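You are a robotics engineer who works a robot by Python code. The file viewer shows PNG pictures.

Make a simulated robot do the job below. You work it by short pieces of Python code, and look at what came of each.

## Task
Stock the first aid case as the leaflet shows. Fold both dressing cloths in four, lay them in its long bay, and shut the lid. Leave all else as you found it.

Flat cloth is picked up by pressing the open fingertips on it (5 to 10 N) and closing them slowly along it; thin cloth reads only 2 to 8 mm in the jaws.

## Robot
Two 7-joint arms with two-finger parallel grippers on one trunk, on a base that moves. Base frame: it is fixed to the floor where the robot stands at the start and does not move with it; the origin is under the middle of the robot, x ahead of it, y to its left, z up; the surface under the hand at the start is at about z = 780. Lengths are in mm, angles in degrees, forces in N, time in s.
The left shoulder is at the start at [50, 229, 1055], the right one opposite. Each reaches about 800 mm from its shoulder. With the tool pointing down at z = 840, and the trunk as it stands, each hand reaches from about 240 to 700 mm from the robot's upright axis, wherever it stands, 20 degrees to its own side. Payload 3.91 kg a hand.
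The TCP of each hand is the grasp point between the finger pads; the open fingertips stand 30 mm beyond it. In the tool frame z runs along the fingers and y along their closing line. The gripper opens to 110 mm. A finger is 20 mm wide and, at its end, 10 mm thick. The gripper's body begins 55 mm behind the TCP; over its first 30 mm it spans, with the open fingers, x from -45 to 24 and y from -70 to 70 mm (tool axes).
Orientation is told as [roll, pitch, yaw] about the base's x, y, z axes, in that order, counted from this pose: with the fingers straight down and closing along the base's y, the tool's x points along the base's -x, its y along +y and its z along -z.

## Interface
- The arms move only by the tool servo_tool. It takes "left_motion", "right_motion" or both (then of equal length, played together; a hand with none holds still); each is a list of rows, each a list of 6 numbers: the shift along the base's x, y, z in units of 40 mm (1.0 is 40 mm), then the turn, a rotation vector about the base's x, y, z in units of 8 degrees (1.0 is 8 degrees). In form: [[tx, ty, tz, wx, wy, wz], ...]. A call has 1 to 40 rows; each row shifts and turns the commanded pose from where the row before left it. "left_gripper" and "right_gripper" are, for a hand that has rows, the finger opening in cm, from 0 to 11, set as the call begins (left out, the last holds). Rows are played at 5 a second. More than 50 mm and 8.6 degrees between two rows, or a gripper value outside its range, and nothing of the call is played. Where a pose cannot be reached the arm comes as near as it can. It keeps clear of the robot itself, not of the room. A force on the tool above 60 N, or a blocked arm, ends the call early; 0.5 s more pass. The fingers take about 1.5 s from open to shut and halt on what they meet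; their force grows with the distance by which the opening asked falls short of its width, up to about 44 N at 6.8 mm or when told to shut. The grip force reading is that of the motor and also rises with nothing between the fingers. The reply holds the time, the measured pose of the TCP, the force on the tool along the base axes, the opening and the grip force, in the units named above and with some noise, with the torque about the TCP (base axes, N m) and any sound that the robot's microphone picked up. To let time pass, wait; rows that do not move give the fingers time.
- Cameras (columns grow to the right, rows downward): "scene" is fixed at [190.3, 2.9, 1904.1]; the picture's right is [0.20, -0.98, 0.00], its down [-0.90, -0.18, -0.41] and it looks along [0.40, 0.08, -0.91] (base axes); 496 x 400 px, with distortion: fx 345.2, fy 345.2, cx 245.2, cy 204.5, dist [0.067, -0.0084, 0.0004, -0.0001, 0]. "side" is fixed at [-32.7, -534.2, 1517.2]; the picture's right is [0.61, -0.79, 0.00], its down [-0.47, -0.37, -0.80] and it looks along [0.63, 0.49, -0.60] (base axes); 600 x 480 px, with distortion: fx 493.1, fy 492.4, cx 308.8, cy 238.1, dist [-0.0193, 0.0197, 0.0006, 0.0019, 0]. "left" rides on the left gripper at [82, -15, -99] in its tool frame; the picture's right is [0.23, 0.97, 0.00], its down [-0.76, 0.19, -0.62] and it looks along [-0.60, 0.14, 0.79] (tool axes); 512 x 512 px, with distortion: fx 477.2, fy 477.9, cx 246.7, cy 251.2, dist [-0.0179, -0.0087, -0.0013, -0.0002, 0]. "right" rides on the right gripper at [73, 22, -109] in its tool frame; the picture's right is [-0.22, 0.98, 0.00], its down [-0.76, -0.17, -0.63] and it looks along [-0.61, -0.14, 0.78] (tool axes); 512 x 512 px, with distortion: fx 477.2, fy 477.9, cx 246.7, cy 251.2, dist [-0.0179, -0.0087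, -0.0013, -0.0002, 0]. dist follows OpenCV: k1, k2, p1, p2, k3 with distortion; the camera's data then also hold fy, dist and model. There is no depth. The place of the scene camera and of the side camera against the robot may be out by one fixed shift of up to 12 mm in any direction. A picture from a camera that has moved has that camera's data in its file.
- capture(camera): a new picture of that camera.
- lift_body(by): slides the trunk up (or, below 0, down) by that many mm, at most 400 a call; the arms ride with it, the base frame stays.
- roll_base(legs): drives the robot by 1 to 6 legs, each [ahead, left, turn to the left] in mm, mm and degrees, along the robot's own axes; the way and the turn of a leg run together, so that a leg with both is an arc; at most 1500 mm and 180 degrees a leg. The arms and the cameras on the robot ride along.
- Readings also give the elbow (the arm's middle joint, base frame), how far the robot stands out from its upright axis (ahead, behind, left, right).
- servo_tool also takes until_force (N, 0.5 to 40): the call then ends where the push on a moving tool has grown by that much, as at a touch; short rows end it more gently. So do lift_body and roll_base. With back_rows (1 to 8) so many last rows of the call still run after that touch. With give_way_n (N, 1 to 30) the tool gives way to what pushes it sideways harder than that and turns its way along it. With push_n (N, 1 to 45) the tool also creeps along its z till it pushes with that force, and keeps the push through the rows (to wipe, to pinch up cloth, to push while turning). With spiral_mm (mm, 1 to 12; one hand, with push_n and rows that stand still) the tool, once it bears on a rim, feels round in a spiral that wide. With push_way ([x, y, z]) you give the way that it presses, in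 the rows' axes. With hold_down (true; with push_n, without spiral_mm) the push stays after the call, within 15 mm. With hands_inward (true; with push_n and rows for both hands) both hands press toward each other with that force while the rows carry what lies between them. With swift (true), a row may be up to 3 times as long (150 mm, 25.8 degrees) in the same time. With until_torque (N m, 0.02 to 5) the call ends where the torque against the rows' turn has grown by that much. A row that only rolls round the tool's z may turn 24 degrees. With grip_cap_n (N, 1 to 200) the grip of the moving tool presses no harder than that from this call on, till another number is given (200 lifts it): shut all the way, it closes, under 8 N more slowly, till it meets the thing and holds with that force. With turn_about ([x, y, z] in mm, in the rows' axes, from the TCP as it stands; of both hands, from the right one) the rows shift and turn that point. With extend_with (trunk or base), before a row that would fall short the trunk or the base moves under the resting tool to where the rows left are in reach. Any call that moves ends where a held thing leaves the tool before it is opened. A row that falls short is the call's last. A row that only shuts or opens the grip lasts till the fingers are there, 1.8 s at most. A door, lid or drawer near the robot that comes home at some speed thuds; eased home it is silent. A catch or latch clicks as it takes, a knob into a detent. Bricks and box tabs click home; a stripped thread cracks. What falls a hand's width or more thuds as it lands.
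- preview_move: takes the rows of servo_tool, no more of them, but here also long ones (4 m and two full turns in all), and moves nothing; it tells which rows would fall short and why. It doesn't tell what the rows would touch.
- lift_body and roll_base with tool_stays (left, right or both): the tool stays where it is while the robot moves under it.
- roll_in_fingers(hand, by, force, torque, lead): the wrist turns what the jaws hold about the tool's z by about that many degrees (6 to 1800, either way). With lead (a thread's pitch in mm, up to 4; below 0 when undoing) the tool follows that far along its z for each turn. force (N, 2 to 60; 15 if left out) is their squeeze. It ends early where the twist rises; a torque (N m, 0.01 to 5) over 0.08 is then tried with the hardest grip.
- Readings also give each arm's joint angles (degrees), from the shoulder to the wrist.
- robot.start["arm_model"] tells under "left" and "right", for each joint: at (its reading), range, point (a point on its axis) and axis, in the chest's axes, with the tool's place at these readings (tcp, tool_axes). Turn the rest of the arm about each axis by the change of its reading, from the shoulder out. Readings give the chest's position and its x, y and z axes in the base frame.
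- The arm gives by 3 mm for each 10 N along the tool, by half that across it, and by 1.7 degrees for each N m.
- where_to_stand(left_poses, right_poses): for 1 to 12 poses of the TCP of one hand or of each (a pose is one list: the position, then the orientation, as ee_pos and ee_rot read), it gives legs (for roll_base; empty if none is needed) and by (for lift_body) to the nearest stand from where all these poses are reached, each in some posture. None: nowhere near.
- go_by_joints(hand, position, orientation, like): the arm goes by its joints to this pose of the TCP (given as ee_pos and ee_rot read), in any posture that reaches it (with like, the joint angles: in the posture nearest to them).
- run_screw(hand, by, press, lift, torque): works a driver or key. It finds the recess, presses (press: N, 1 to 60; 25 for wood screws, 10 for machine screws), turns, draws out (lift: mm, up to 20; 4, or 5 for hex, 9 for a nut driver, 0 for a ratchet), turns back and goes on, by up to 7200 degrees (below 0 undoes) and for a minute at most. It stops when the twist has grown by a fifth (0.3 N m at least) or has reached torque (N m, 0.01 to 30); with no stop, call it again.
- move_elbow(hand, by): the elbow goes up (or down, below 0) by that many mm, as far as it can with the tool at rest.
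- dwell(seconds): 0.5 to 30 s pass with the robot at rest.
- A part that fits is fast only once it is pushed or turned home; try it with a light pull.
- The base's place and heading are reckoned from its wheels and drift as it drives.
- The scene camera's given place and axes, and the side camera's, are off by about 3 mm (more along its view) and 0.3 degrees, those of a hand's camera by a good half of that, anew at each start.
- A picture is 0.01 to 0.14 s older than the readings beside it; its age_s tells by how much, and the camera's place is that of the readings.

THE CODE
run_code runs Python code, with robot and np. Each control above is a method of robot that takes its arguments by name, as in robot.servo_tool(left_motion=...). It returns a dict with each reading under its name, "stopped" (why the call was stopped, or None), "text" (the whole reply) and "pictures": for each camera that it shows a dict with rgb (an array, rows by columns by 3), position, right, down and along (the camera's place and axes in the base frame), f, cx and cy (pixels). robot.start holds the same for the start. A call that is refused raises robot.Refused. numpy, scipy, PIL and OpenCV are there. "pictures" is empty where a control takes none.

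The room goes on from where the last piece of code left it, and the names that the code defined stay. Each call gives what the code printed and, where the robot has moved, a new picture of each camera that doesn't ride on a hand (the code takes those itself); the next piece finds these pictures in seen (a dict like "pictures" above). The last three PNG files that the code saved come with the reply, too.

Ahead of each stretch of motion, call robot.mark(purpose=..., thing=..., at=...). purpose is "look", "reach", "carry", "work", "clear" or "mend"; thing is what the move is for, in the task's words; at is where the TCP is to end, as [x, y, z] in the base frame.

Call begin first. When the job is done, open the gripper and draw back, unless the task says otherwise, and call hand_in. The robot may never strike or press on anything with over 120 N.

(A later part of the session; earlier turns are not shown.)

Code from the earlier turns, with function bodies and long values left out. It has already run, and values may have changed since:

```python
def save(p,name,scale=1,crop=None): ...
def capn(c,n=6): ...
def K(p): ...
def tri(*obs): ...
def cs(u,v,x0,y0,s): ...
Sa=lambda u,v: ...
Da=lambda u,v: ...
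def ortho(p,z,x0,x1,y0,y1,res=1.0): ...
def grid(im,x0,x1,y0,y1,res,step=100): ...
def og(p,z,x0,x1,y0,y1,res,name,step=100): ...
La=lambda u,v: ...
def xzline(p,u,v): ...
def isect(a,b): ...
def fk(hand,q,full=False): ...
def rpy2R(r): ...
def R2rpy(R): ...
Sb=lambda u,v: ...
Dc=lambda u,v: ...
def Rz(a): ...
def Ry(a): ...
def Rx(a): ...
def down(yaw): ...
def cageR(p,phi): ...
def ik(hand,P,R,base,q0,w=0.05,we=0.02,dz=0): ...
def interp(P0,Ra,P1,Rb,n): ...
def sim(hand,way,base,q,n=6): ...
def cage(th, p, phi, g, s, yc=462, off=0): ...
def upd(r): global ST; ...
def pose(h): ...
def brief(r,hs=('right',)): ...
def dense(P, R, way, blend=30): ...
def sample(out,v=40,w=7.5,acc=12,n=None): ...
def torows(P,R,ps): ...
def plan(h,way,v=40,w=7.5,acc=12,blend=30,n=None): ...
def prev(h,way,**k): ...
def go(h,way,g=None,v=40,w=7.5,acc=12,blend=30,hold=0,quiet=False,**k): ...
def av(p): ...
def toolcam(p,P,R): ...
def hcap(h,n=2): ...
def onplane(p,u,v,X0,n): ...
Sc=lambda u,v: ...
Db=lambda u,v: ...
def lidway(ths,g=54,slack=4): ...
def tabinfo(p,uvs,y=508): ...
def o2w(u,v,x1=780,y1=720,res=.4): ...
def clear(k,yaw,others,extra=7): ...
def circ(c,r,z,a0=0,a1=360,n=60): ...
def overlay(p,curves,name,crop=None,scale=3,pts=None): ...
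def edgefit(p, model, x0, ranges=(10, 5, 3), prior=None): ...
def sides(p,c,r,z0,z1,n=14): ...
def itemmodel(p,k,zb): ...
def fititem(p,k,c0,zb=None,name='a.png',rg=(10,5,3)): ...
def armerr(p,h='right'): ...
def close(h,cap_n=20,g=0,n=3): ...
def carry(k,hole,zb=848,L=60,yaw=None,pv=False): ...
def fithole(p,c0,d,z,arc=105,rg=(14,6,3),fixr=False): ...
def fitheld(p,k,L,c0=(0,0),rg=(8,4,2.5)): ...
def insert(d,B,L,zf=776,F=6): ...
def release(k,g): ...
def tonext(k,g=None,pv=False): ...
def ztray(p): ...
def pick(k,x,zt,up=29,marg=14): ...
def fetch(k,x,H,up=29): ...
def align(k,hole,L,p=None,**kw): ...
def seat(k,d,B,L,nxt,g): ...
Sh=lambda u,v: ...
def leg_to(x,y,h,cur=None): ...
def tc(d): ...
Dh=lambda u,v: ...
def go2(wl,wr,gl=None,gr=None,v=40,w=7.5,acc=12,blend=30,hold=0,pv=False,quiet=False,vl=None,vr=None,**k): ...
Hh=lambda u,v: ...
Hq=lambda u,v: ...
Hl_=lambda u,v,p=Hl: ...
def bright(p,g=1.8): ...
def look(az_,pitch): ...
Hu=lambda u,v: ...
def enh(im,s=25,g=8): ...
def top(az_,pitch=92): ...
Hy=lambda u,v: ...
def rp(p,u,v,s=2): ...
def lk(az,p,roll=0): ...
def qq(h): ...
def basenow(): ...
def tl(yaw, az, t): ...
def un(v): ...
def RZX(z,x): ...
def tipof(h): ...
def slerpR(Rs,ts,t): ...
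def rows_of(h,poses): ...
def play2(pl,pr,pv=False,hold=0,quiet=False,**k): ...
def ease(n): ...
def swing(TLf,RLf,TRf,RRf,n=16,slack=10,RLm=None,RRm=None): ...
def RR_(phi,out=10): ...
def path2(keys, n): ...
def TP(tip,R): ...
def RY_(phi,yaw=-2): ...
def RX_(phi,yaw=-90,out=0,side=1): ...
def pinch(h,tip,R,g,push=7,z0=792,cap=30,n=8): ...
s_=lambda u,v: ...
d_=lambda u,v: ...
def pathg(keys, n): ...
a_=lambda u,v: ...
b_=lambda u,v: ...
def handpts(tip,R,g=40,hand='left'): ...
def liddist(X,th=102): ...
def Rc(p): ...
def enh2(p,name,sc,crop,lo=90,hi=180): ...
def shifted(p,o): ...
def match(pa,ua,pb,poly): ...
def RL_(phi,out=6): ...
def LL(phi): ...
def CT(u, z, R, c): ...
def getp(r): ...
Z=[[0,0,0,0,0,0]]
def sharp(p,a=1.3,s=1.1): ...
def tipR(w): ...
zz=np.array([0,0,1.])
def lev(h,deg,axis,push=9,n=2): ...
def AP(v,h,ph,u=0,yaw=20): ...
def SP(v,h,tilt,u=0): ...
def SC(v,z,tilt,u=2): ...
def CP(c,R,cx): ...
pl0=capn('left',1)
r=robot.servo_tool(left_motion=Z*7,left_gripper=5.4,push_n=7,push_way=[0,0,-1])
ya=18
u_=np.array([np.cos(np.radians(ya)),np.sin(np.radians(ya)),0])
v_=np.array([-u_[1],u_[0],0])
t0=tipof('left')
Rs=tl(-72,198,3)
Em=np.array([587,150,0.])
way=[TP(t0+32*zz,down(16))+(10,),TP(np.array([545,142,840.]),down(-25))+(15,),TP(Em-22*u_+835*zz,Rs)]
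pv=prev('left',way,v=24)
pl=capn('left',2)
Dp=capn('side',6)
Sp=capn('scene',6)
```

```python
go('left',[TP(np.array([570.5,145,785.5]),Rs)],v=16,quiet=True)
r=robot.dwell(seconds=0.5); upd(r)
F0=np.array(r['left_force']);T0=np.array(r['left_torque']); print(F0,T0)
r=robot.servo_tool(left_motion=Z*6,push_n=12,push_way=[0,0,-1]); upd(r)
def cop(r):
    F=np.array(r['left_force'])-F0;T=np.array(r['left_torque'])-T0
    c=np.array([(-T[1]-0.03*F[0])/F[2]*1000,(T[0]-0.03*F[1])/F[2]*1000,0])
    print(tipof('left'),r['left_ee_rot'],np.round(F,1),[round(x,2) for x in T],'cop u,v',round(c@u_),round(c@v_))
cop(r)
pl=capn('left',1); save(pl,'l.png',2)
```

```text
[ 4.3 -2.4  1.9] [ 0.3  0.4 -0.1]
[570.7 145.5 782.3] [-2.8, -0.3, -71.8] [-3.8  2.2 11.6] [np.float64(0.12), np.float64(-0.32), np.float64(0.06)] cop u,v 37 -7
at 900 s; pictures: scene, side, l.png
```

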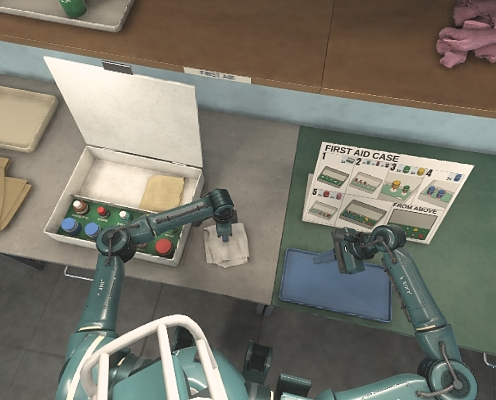

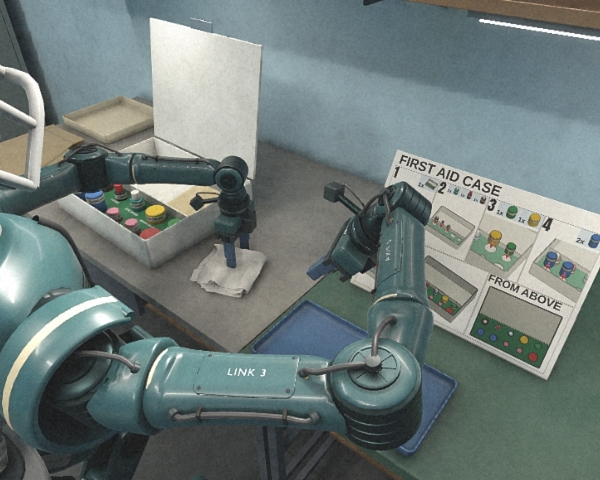

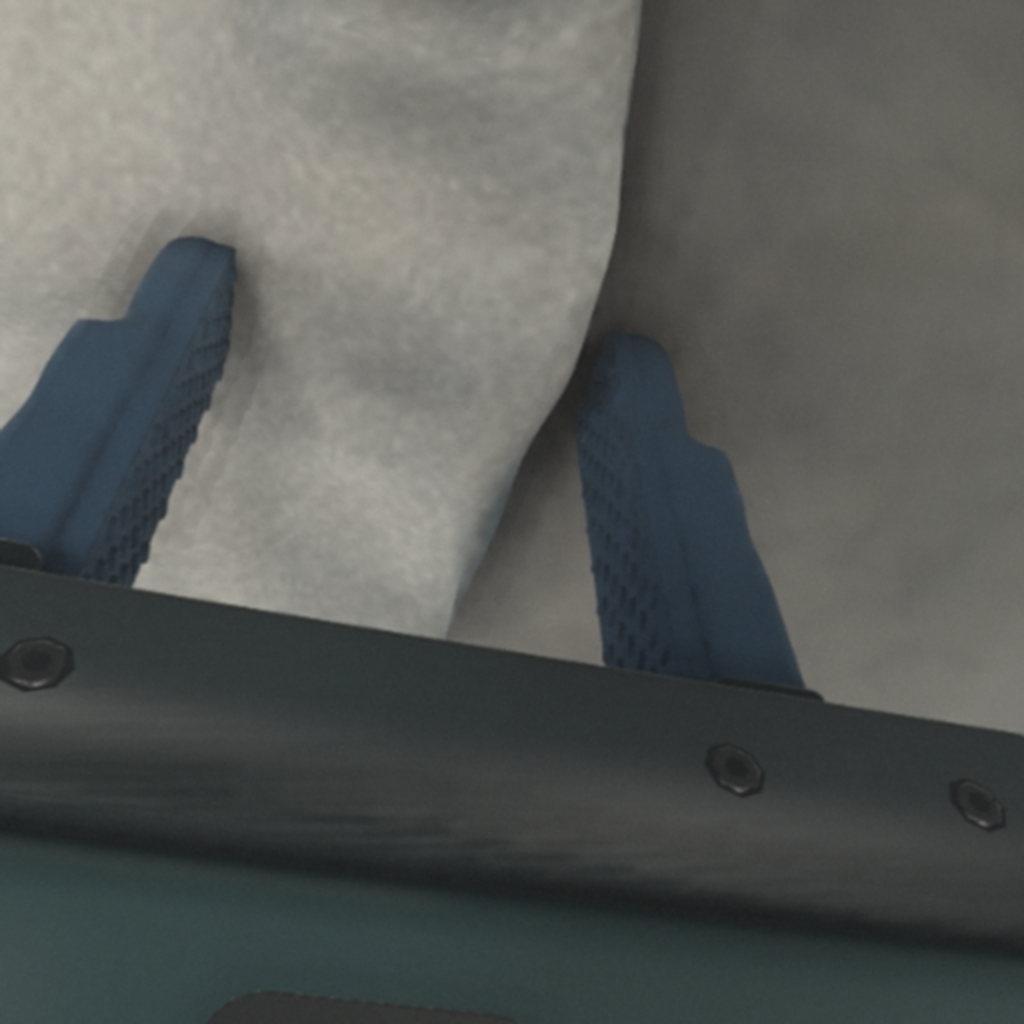

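```python
def step(dg,g,dt,push=12,n=2,**kw):
    PL,RLn=pose('left')
    a=v_*dt/8/n      # about +v lowers the +u finger
    d=-u_*dg/2/40/n
    cpt=RLn@np.array([0,0,30.])
    r=robot.servo_tool(left_motion=[[float(d[0]),float(d[1]),0,*map(float,a)]]*n,left_gripper=g/10,push_n=push,push_way=[0,0,-1],turn_about=[float(x) for x in cpt],**kw); upd(r)
    print(r['left_finger_gap'],end=' '); cop(r); return r
r=step(12,46,-0.5)
r=step(12,34,0.5)
pl=capn('left',1); save(pl,'l.png',2)
Dp=capn('side',3); save(Dp,'side.png',8,(175,210,295,305))
```

```text
45.9 [566.7 143.4 781.9] [-2.3, -0.1, -71.7] [2.4 1.1 8.8] [np.float64(-0.01), np.float64(0.07), np.float64(-0.01)] cop u,v -17 0
32.9 [560.4 141.3 782.1] [-3.1, -0.6, -71.9] [2.9 0.  9.4] [np.float64(-0.01), np.float64(0.0), np.float64(-0.02)] cop u,v -9 2
at 901 s; pictures: scene, side, l.png, side.png
```

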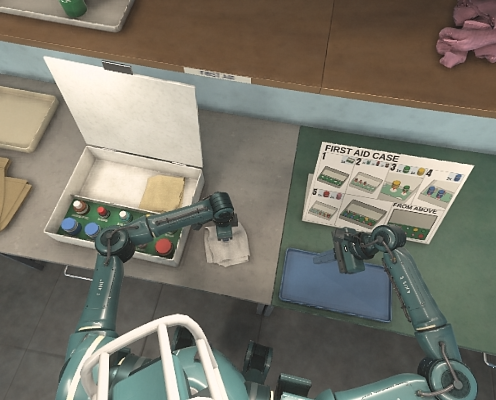

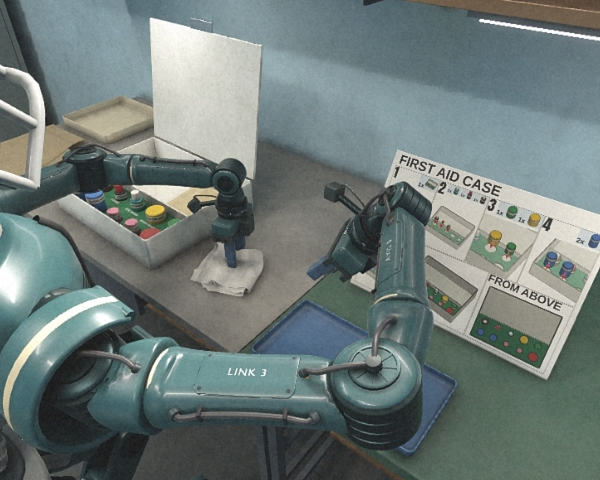

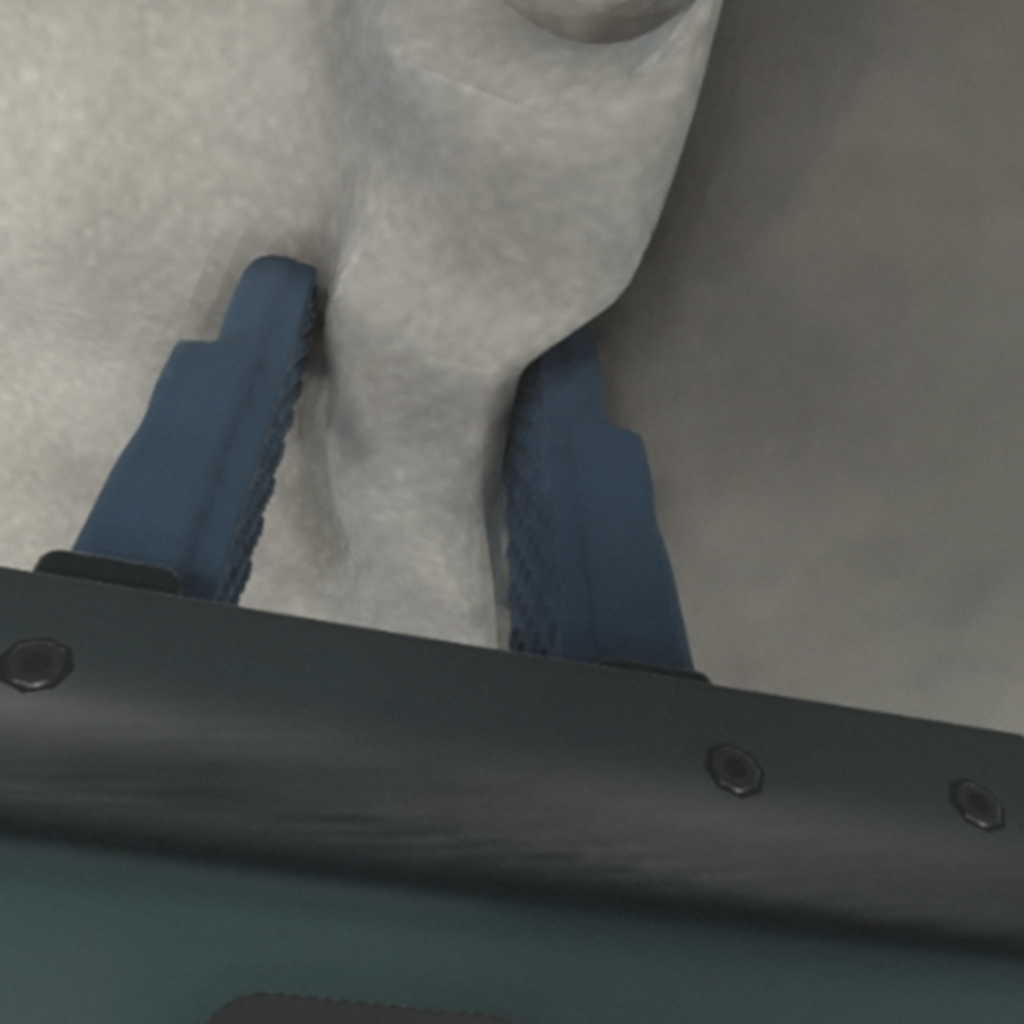

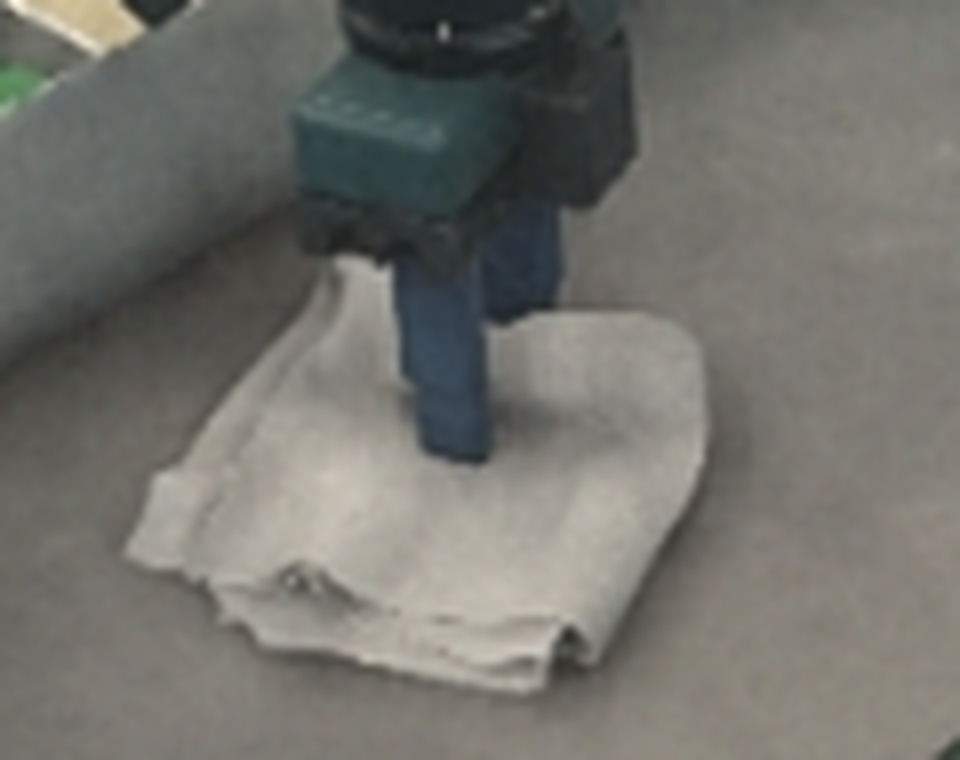

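```python
r=step(12,22,1.4)
r=step(10,12,1.6)
r=step(6,0,1.2,n=3,grip_cap_n=25)
r=robot.servo_tool(left_motion=Z*2,left_gripper=0,grip_cap_n=30); upd(r); print(r['left_finger_gap'],r['left_grip_force'],tipof('left'))
pl=capn('left',1); save(pl,'l.png',2)
Dp=capn('side',3); save(Dp,'side.png',8,(175,210,295,305))
```

```text
21.1 [555.5 139.6 782.2] [-4.2, -0.4, -71.6] [3.6 1.6 9.5] [np.float64(0.04), np.float64(-0.11), np.float64(0.02)] cop u,v 0 -1
12.9 [550.7 138.  782.5] [-5.8, -0.6, -71.8] [4.2 0.8 9.6] [np.float64(-0.03), np.float64(-0.11), np.float64(-0.01)] cop u,v -3 -5
3.1 [546.9 137.  782.6] [-6.8, -0.5, -72.1] [2.5 0.2 9.9] [np.float64(0.03), np.float64(0.01), np.float64(-0.04)] cop u,v -7 5
3.1 25.0 [546.6 137.  782.6]
at 904 s; pictures: scene, side, l.png, side.png
```

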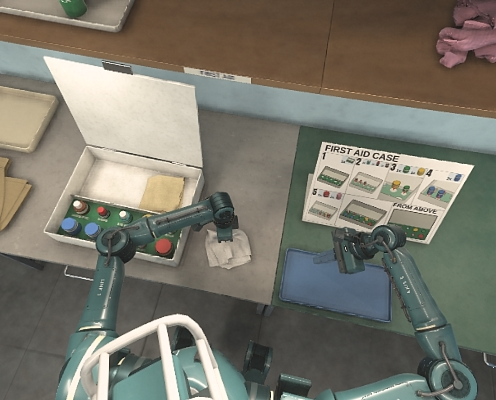

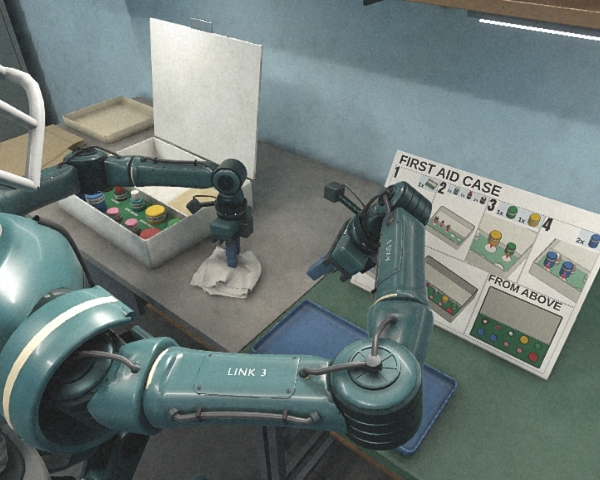

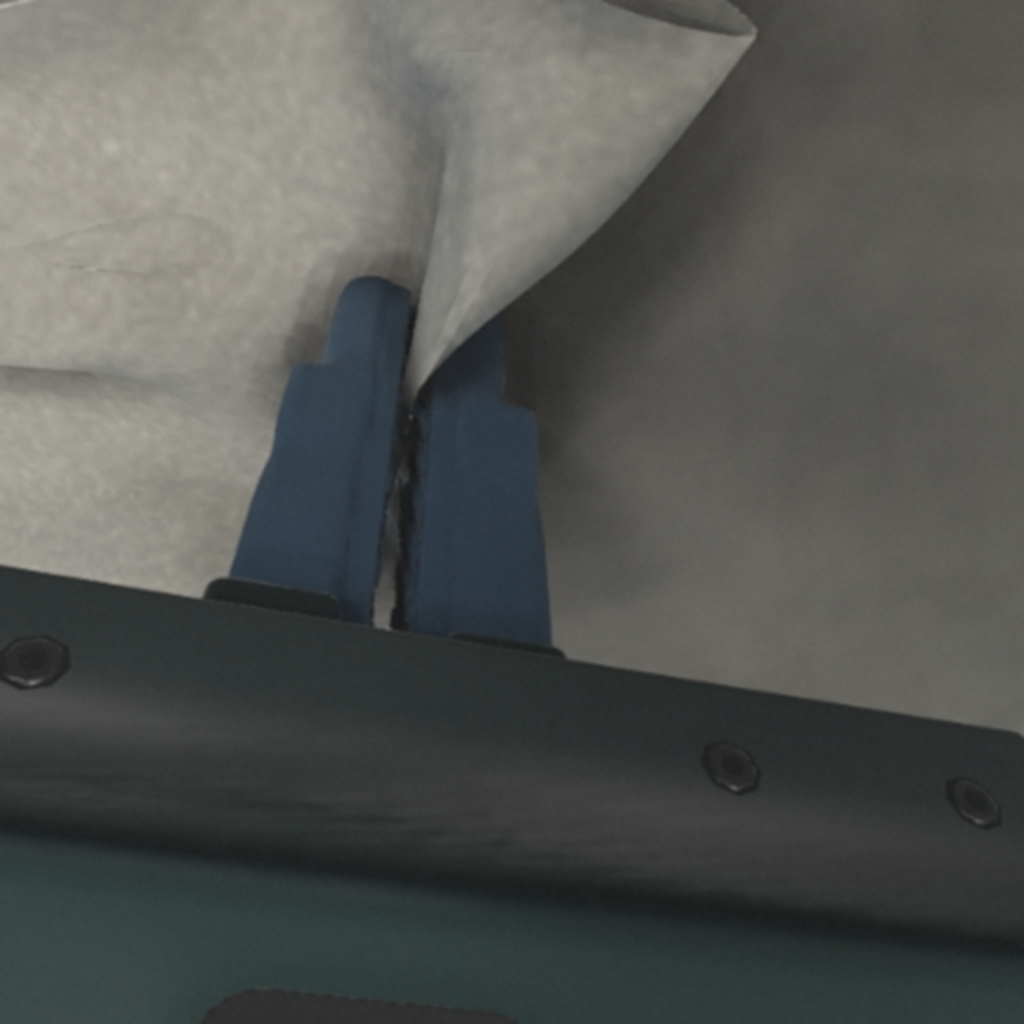

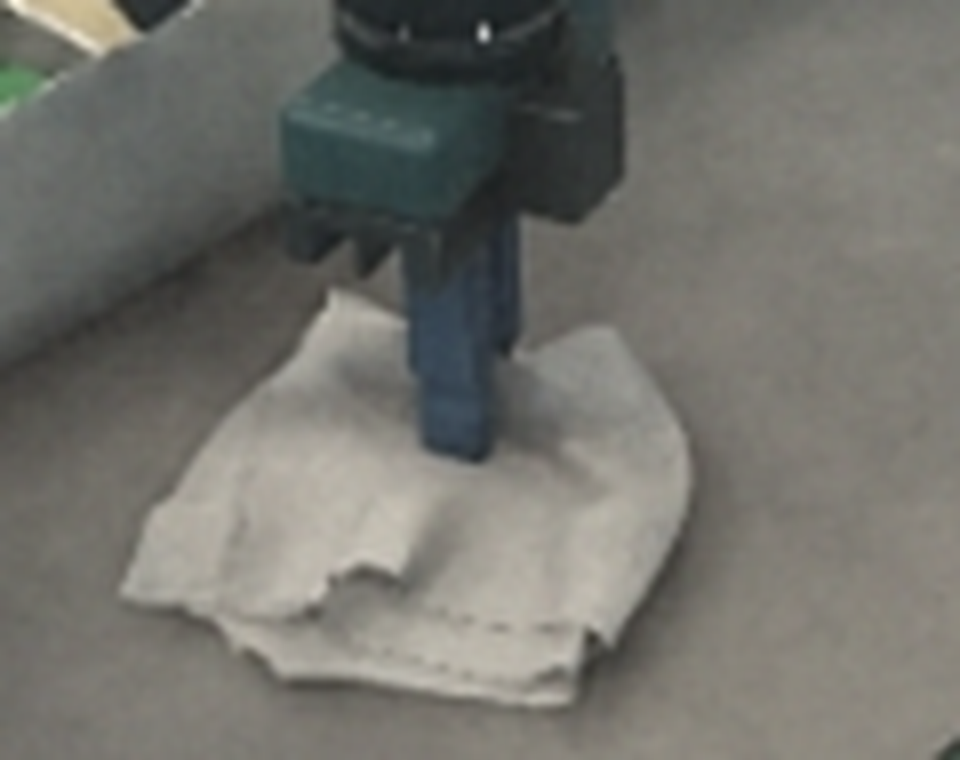

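```python
t0=tipof('left')
robot.mark(purpose='carry',thing='white dressing cloth',at=[660.,610.,820.])
go('left',[TP(t0+55*zz-8*u_,tl(-72,198,5))],v=10)
pl=capn('left',1); save(pl,'l.png',2)
pr=capn('right',2); save(pr,'r.png',2)
Dp=capn('side',4); save(Dp,'side.png',8,(175,210,295,305))
```

```text
t=906.1 stop=None | left [539.8 135.3 862.1] [ -5.3   0.3 -71.7] F[ 4.2 -2.6  1.5] gap 2.9 grip 23.6 q[ 84  17 -81  80  88 -97  -8]
   left joints allow a turn about the tool's z of: [160.0, -180.0]
   stops so far: 1
at 906 s; pictures: scene, side, l.png, r.png, side.png
```

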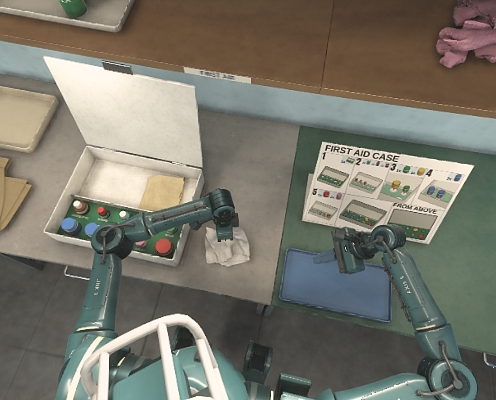

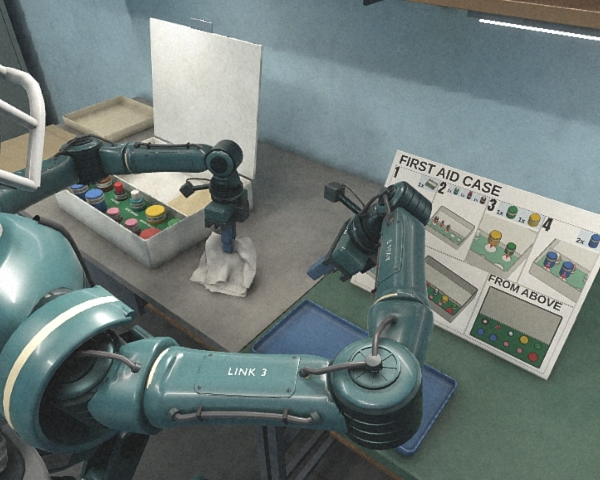

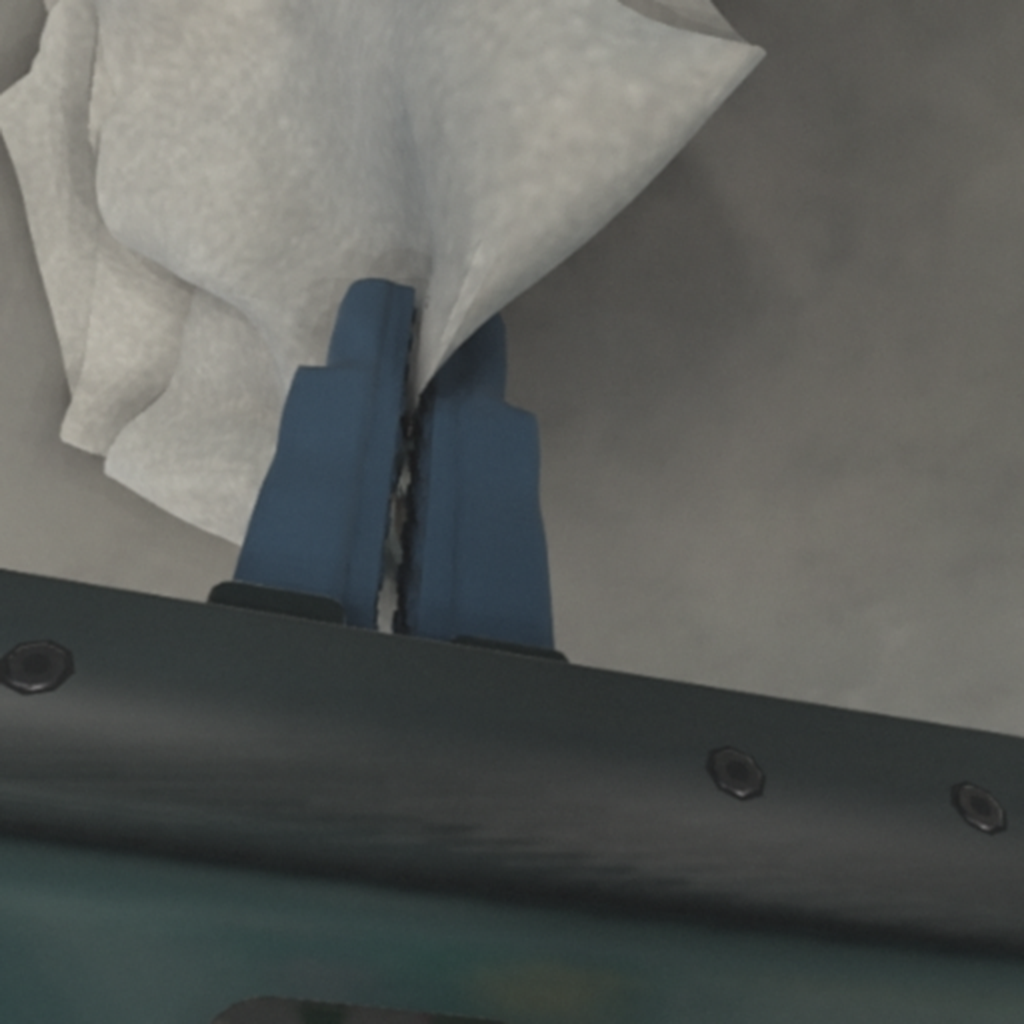

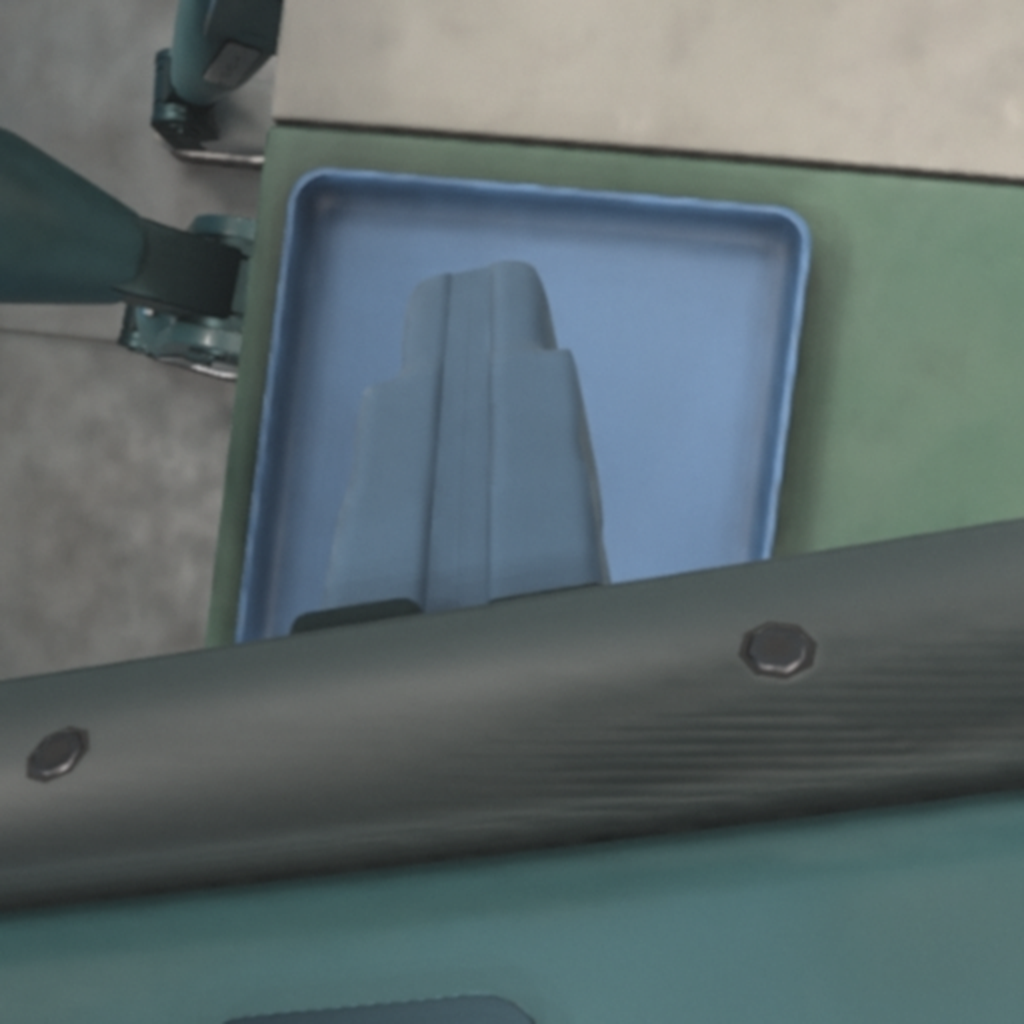

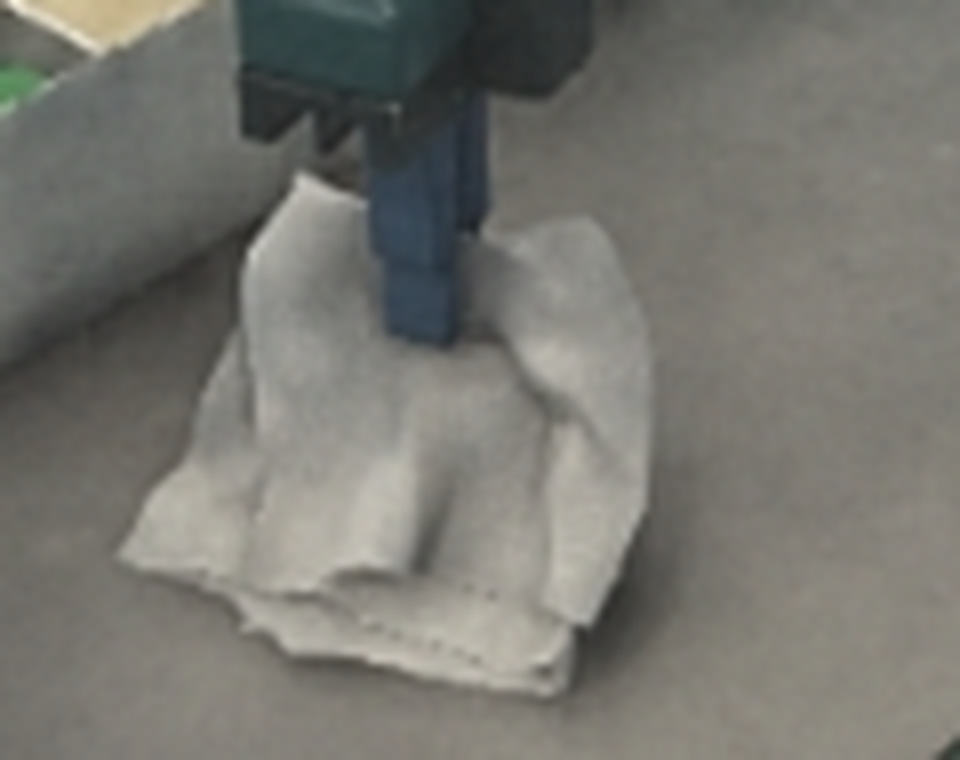

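```python
t0=tipof('left')
go('left',[TP(t0+62*zz-22*u_,tl(-68,200,3))],v=12)
pl=capn('left',1); save(pl,'l.png',2)
Dp=capn('side',4); save(Dp,'side.png',8,(170,190,290,300))
Sp=capn('scene',4); save(Sp,'sc.png',8,(180,190,280,290))
```

```text
t=907.9 stop=None | left [518.6 128.9 924.1] [ -3.3  -0.1 -68.1] F[ 4.2 -2.7  1.5] gap 2.9 grip 24.5 q[  90   18  -79   86   92 -101    1]
   left joints allow a turn about the tool's z of: [170.0, -170.0]
   stops so far: 1
at 908 s; pictures: scene, side, l.png, side.png, sc.png
```

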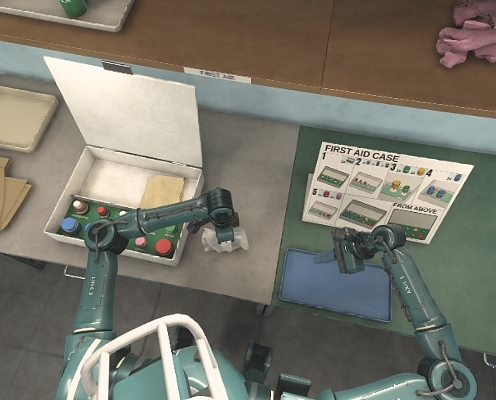

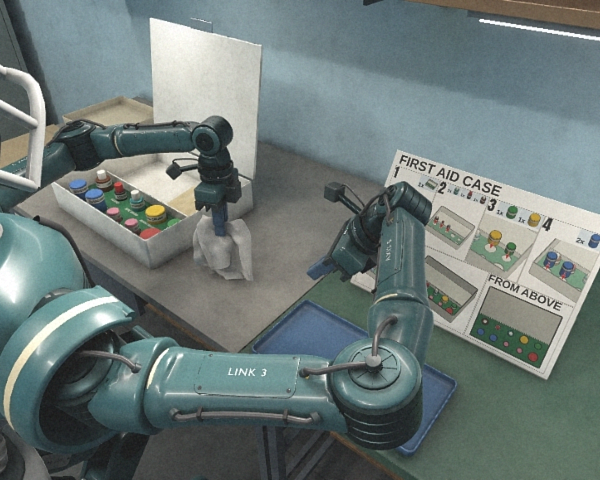

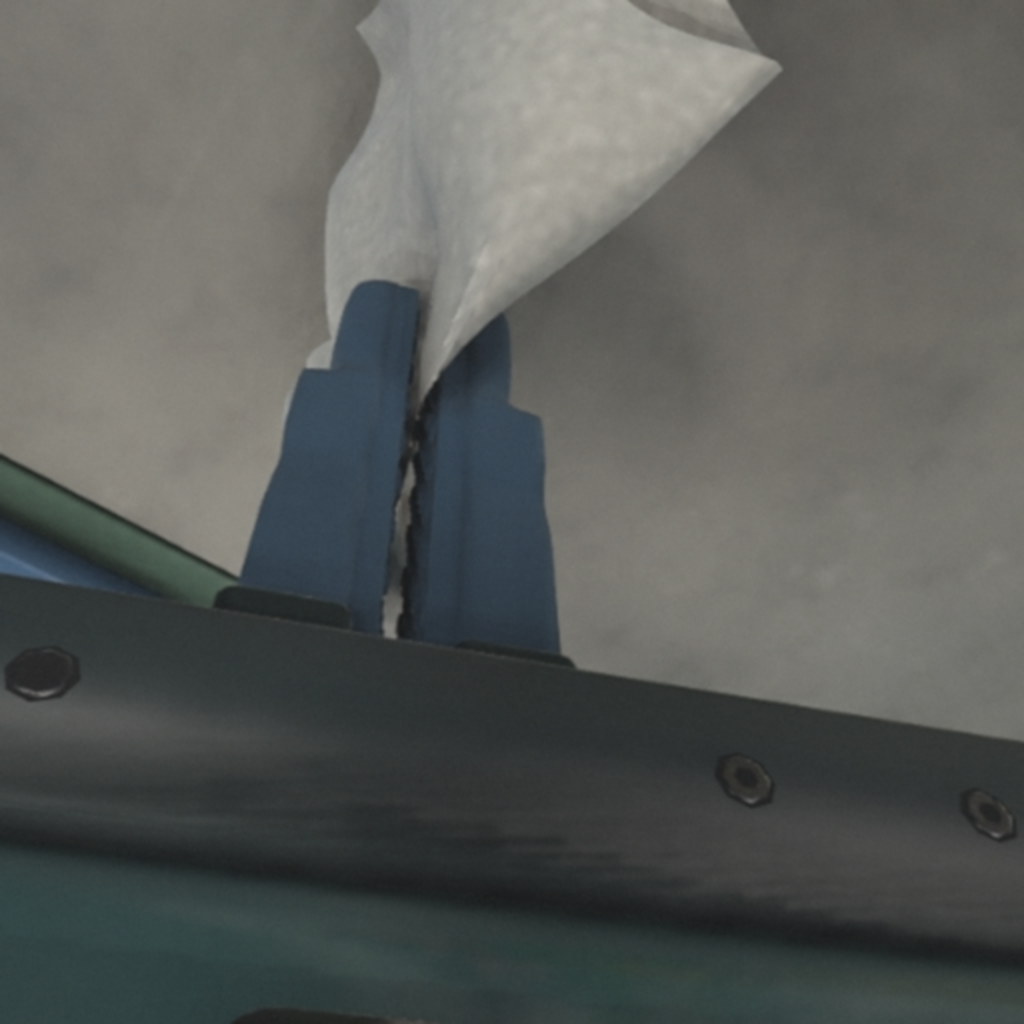

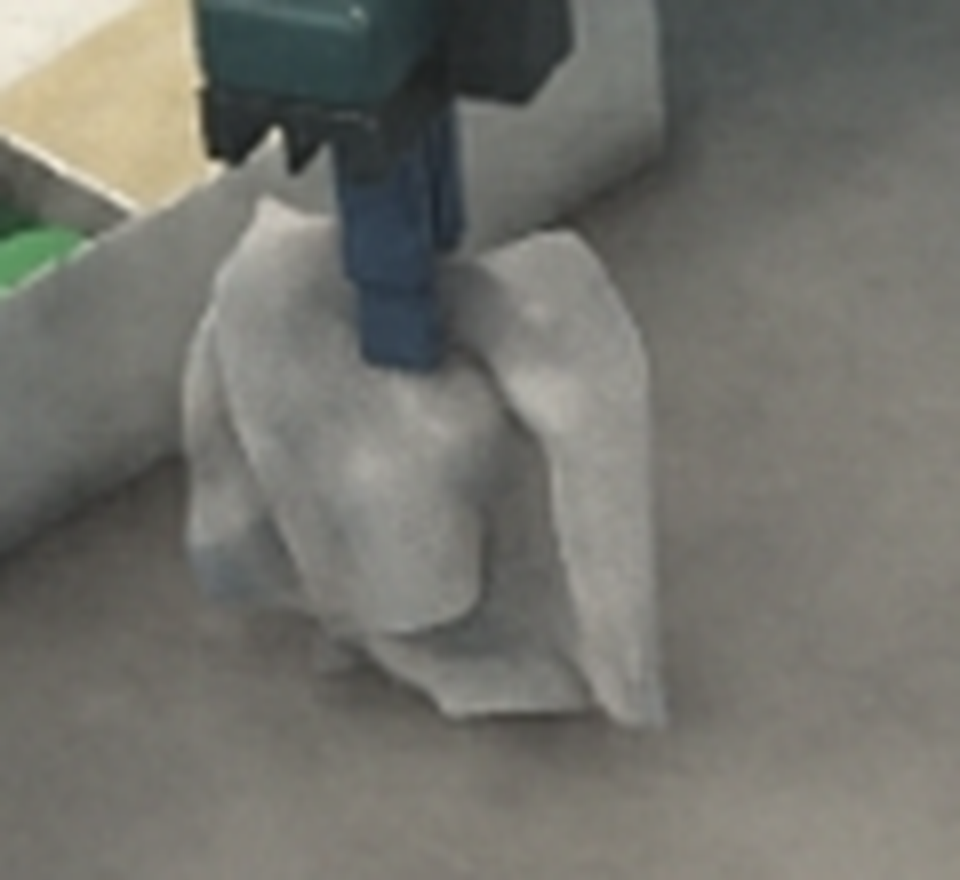

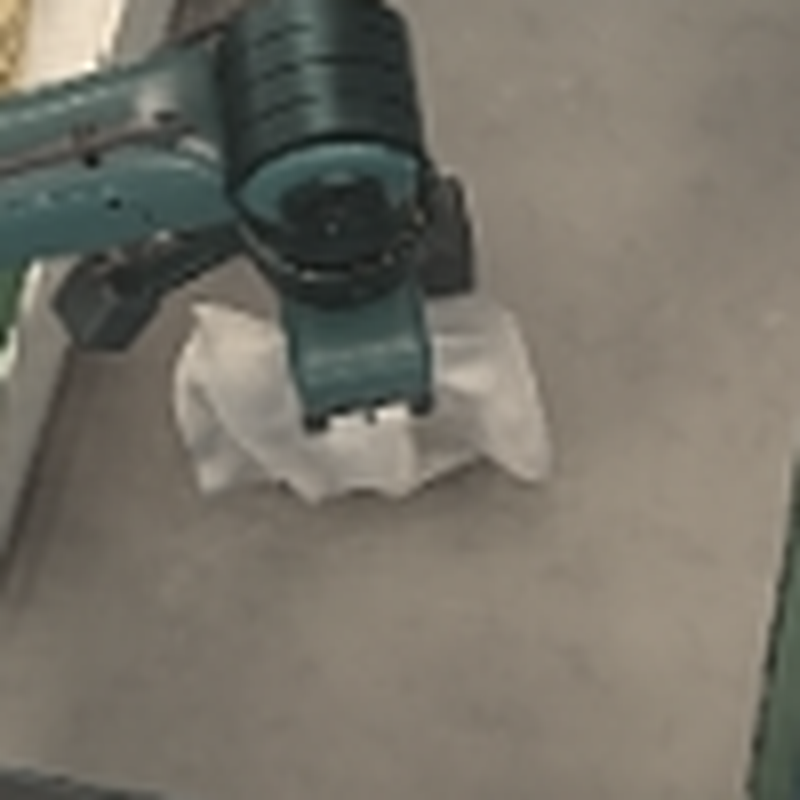

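```python
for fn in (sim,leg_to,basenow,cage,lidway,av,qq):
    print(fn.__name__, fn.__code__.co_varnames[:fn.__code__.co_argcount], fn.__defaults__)
print(basenow())
lay=[TP(np.array([560,380,990.]),down(-30))+(20,),TP(np.array([662,515,985.]),down(0))+(15,),TP(np.array([664,520,885.]),down(0))+(10,),TP(np.array([664,560,835.]),down(0))+(10,),TP(np.array([664,600,795.]),down(0))]
for b in ((85,240,10),(90,260,5),(90,300,8),(80,326,24.6)):
    try: print(b, sim('left',lay,b))
    except Exception as e: print(b,'err',e)
```

```text
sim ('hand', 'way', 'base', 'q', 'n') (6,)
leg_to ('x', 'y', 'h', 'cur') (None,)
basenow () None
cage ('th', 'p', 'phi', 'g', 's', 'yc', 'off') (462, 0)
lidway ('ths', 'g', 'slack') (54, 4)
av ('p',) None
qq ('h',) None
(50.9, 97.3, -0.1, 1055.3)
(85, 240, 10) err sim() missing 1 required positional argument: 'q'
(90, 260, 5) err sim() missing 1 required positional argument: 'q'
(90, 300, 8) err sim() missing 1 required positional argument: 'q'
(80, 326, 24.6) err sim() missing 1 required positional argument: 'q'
at 908 s; pictures: none, as the robot has not moved
```

```python
for b in ((85,240,10,1055),(90,260,5,1055),(90,300,8,1055),(80,326,24.6,1055)):
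    try:
        print(b); o=sim('left',lay,b,qq('left')); print('->',o if not isinstance(o,(list,tuple)) else o[-1] if len(o)>8 else o)
    except Exception as e: print(b,'err',e)
```

```text
(85, 240, 10, 1055)
(85, 240, 10, 1055) err too many values to unpack (expected 2)
(90, 260, 5, 1055)
(90, 260, 5, 1055) err too many values to unpack (expected 2)
(90, 300, 8, 1055)
(90, 300, 8, 1055) err too many values to unpack (expected 2)
(80, 326, 24.6, 1055)
(80, 326, 24.6, 1055) err too many values to unpack (expected 2)
at 908 s; pictures: none, as the robot has not moved
```

```python
lay2=[w[:2] for w in lay]
for b in ((85,240,10,1055),(90,260,5,1055),(90,300,8,1055),(80,326,24.6,1055)):
    try:
        print(b); o=sim('left',lay2,b,qq('left')); print('->',o)
    except Exception as e: print(b,'err',e)
```

```text
(85, 240, 10, 1055)
[ 560.  380. 1020.] 0 [ 104.   18.  -83.   78.  101. -104.   23.] elb [ 368.  598. 1133.] wr [ 560.  380. 1210.]
[ 662.  515. 1015.] 0 [ 104.   13.  -88.   39.   95. -104.   16.] elb [ 377.  577. 1131.] wr [ 662.  515. 1205.]
[664. 520. 915.] 0 [ 95.  18. -90.  48.  92. -95.  20.] elb [ 376.  603. 1081.] wr [ 664.  520. 1105.]
[664. 560. 865.] 0 [ 90.  21. -90.  47.  90. -90.  15.] elb [ 369.  619. 1056.] wr [ 664.  560. 1055.]
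[664. 600. 825.] 0 [ 86.  23. -91.  41.  89. -86.   9.] elb [ 365.  625. 1036.] wr [ 664.  600. 1015.]
-> [ 86.3  22.8 -90.5  41.4  89.2 -86.1   8.7]
(90, 260, 5, 1055)
[ 560.  380. 1020.] 0 [ 105.   23.  -83.   84.  103. -104.   29.] elb [ 393.  618. 1133.] wr [ 560.  380. 1210.]
[ 662.  515. 1015.] 0 [ 105.   24.  -88.   53.   97. -104.   26.] elb [ 392.  623. 1130.] wr [ 662.  515. 1205.]
[664. 520. 915.] 0 [ 95.  28. -90.  60.  93. -94.  28.] elb [ 391.  643. 1081.] wr [ 664.  520. 1105.]
[664. 560. 865.] 0 [ 90.  32. -91.  60.  90. -90.  23.] elb [ 381.  661. 1056.] wr [ 664.  560. 1055.]
[664. 600. 825.] 0 [ 86.  34. -90.  57.  89. -86.  18.] elb [ 373.  672. 1036.] wr [ 664.  600. 1015.]
-> [ 86.   33.9 -90.3  56.6  88.6 -86.   17.7]
(90, 300, 8, 1055)
[ 560.  380. 1020.] 0 [ 104.   12.  -82.   77.  101. -104.   29.] elb [ 395.  620. 1134.] wr [ 560.  380. 1210.]
[ 662.  515. 1015.] 0 [ 104.   14.  -87.   47.   96. -104.   27.] elb [ 394.  628. 1130.] wr [ 662.  515. 1205.]
[664. 520. 915.] 0 [ 95.  18. -89.  55.  92. -95.  30.] elb [ 394.  651. 1080.] wr [ 664.  520. 1105.]
[664. 560. 865.] 0 [ 90.  22. -90.  56.  90. -90.  26.] elb [ 385.  673. 1055.] wr [ 664.  560. 1055.]
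[664. 600. 825.] 0 [ 86.  25. -91.  54.  89. -86.  21.] elb [ 377.  687. 1036.] wr [ 664.  600. 1015.]
-> [ 86.2  25.3 -90.7  54.   88.6 -86.1  20.7]
(80, 326, 24.6, 1055)
[ 560.  380. 1020.] 0 [ 106.  -19.  -80.   45.   98. -104.   12.] elb [ 330.  559. 1136.] wr [ 560.  380. 1210.]
[ 662.  515. 1015.] 33.7 [105. -22. -90.  11.  99. -99.   9.] elb [ 332.  545. 1129.] wr [ 623.  519. 1198.]
[664. 520. 915.] 30.9 [ 95. -22. -90.  11.  93. -92.   9.] elb [ 340.  549. 1080.] wr [ 638.  522. 1103.]
[664. 560. 865.] 21.0 [ 90. -20. -92.   8.  92. -88.   3.] elb [ 341.  557. 1055.] wr [ 641.  560. 1055.]
[664. 600. 825.] 21.6 [ 86. -17. -94.   8.  92. -84.  -0.] elb [ 339.  577. 1035.] wr [ 639.  598. 1016.]
-> [ 86.4 -16.8 -94.    7.5  92.3 -84.   -0.2]
at 908 s; pictures: none, as the robot has not moved
```

```python
robot.mark(purpose='carry',thing='white dressing cloth',at=[664.,600.,820.])
go('left',[TP(np.array([525,140,960.]),down(-55))+(15,),TP(np.array([545,170,1000.]),down(-30))],v=20,quiet=True)
leg=leg_to(85,280,7); print(leg)
r=robot.roll_base(legs=[leg] if not isinstance(leg[0],(list,tuple)) else leg); upd(r); print(r['stopped'], basenow(), tipof('left'), tipof('right'), r['left_finger_gap'])
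pl=capn('left',1); save(pl,'l.png',2)
Dp=capn('side',3); save(Dp,'side.png',5,(60,90,280,280))
```

```text
[45.06747328137162, 180.53214481723657, 7.1]
None (87.1, 279.8, 6.8, 1055.1) [567.7 411.8 999.6] [541.6  96.2 949.4] 2.9
at 914 s; pictures: scene, side, l.png, side.png
```

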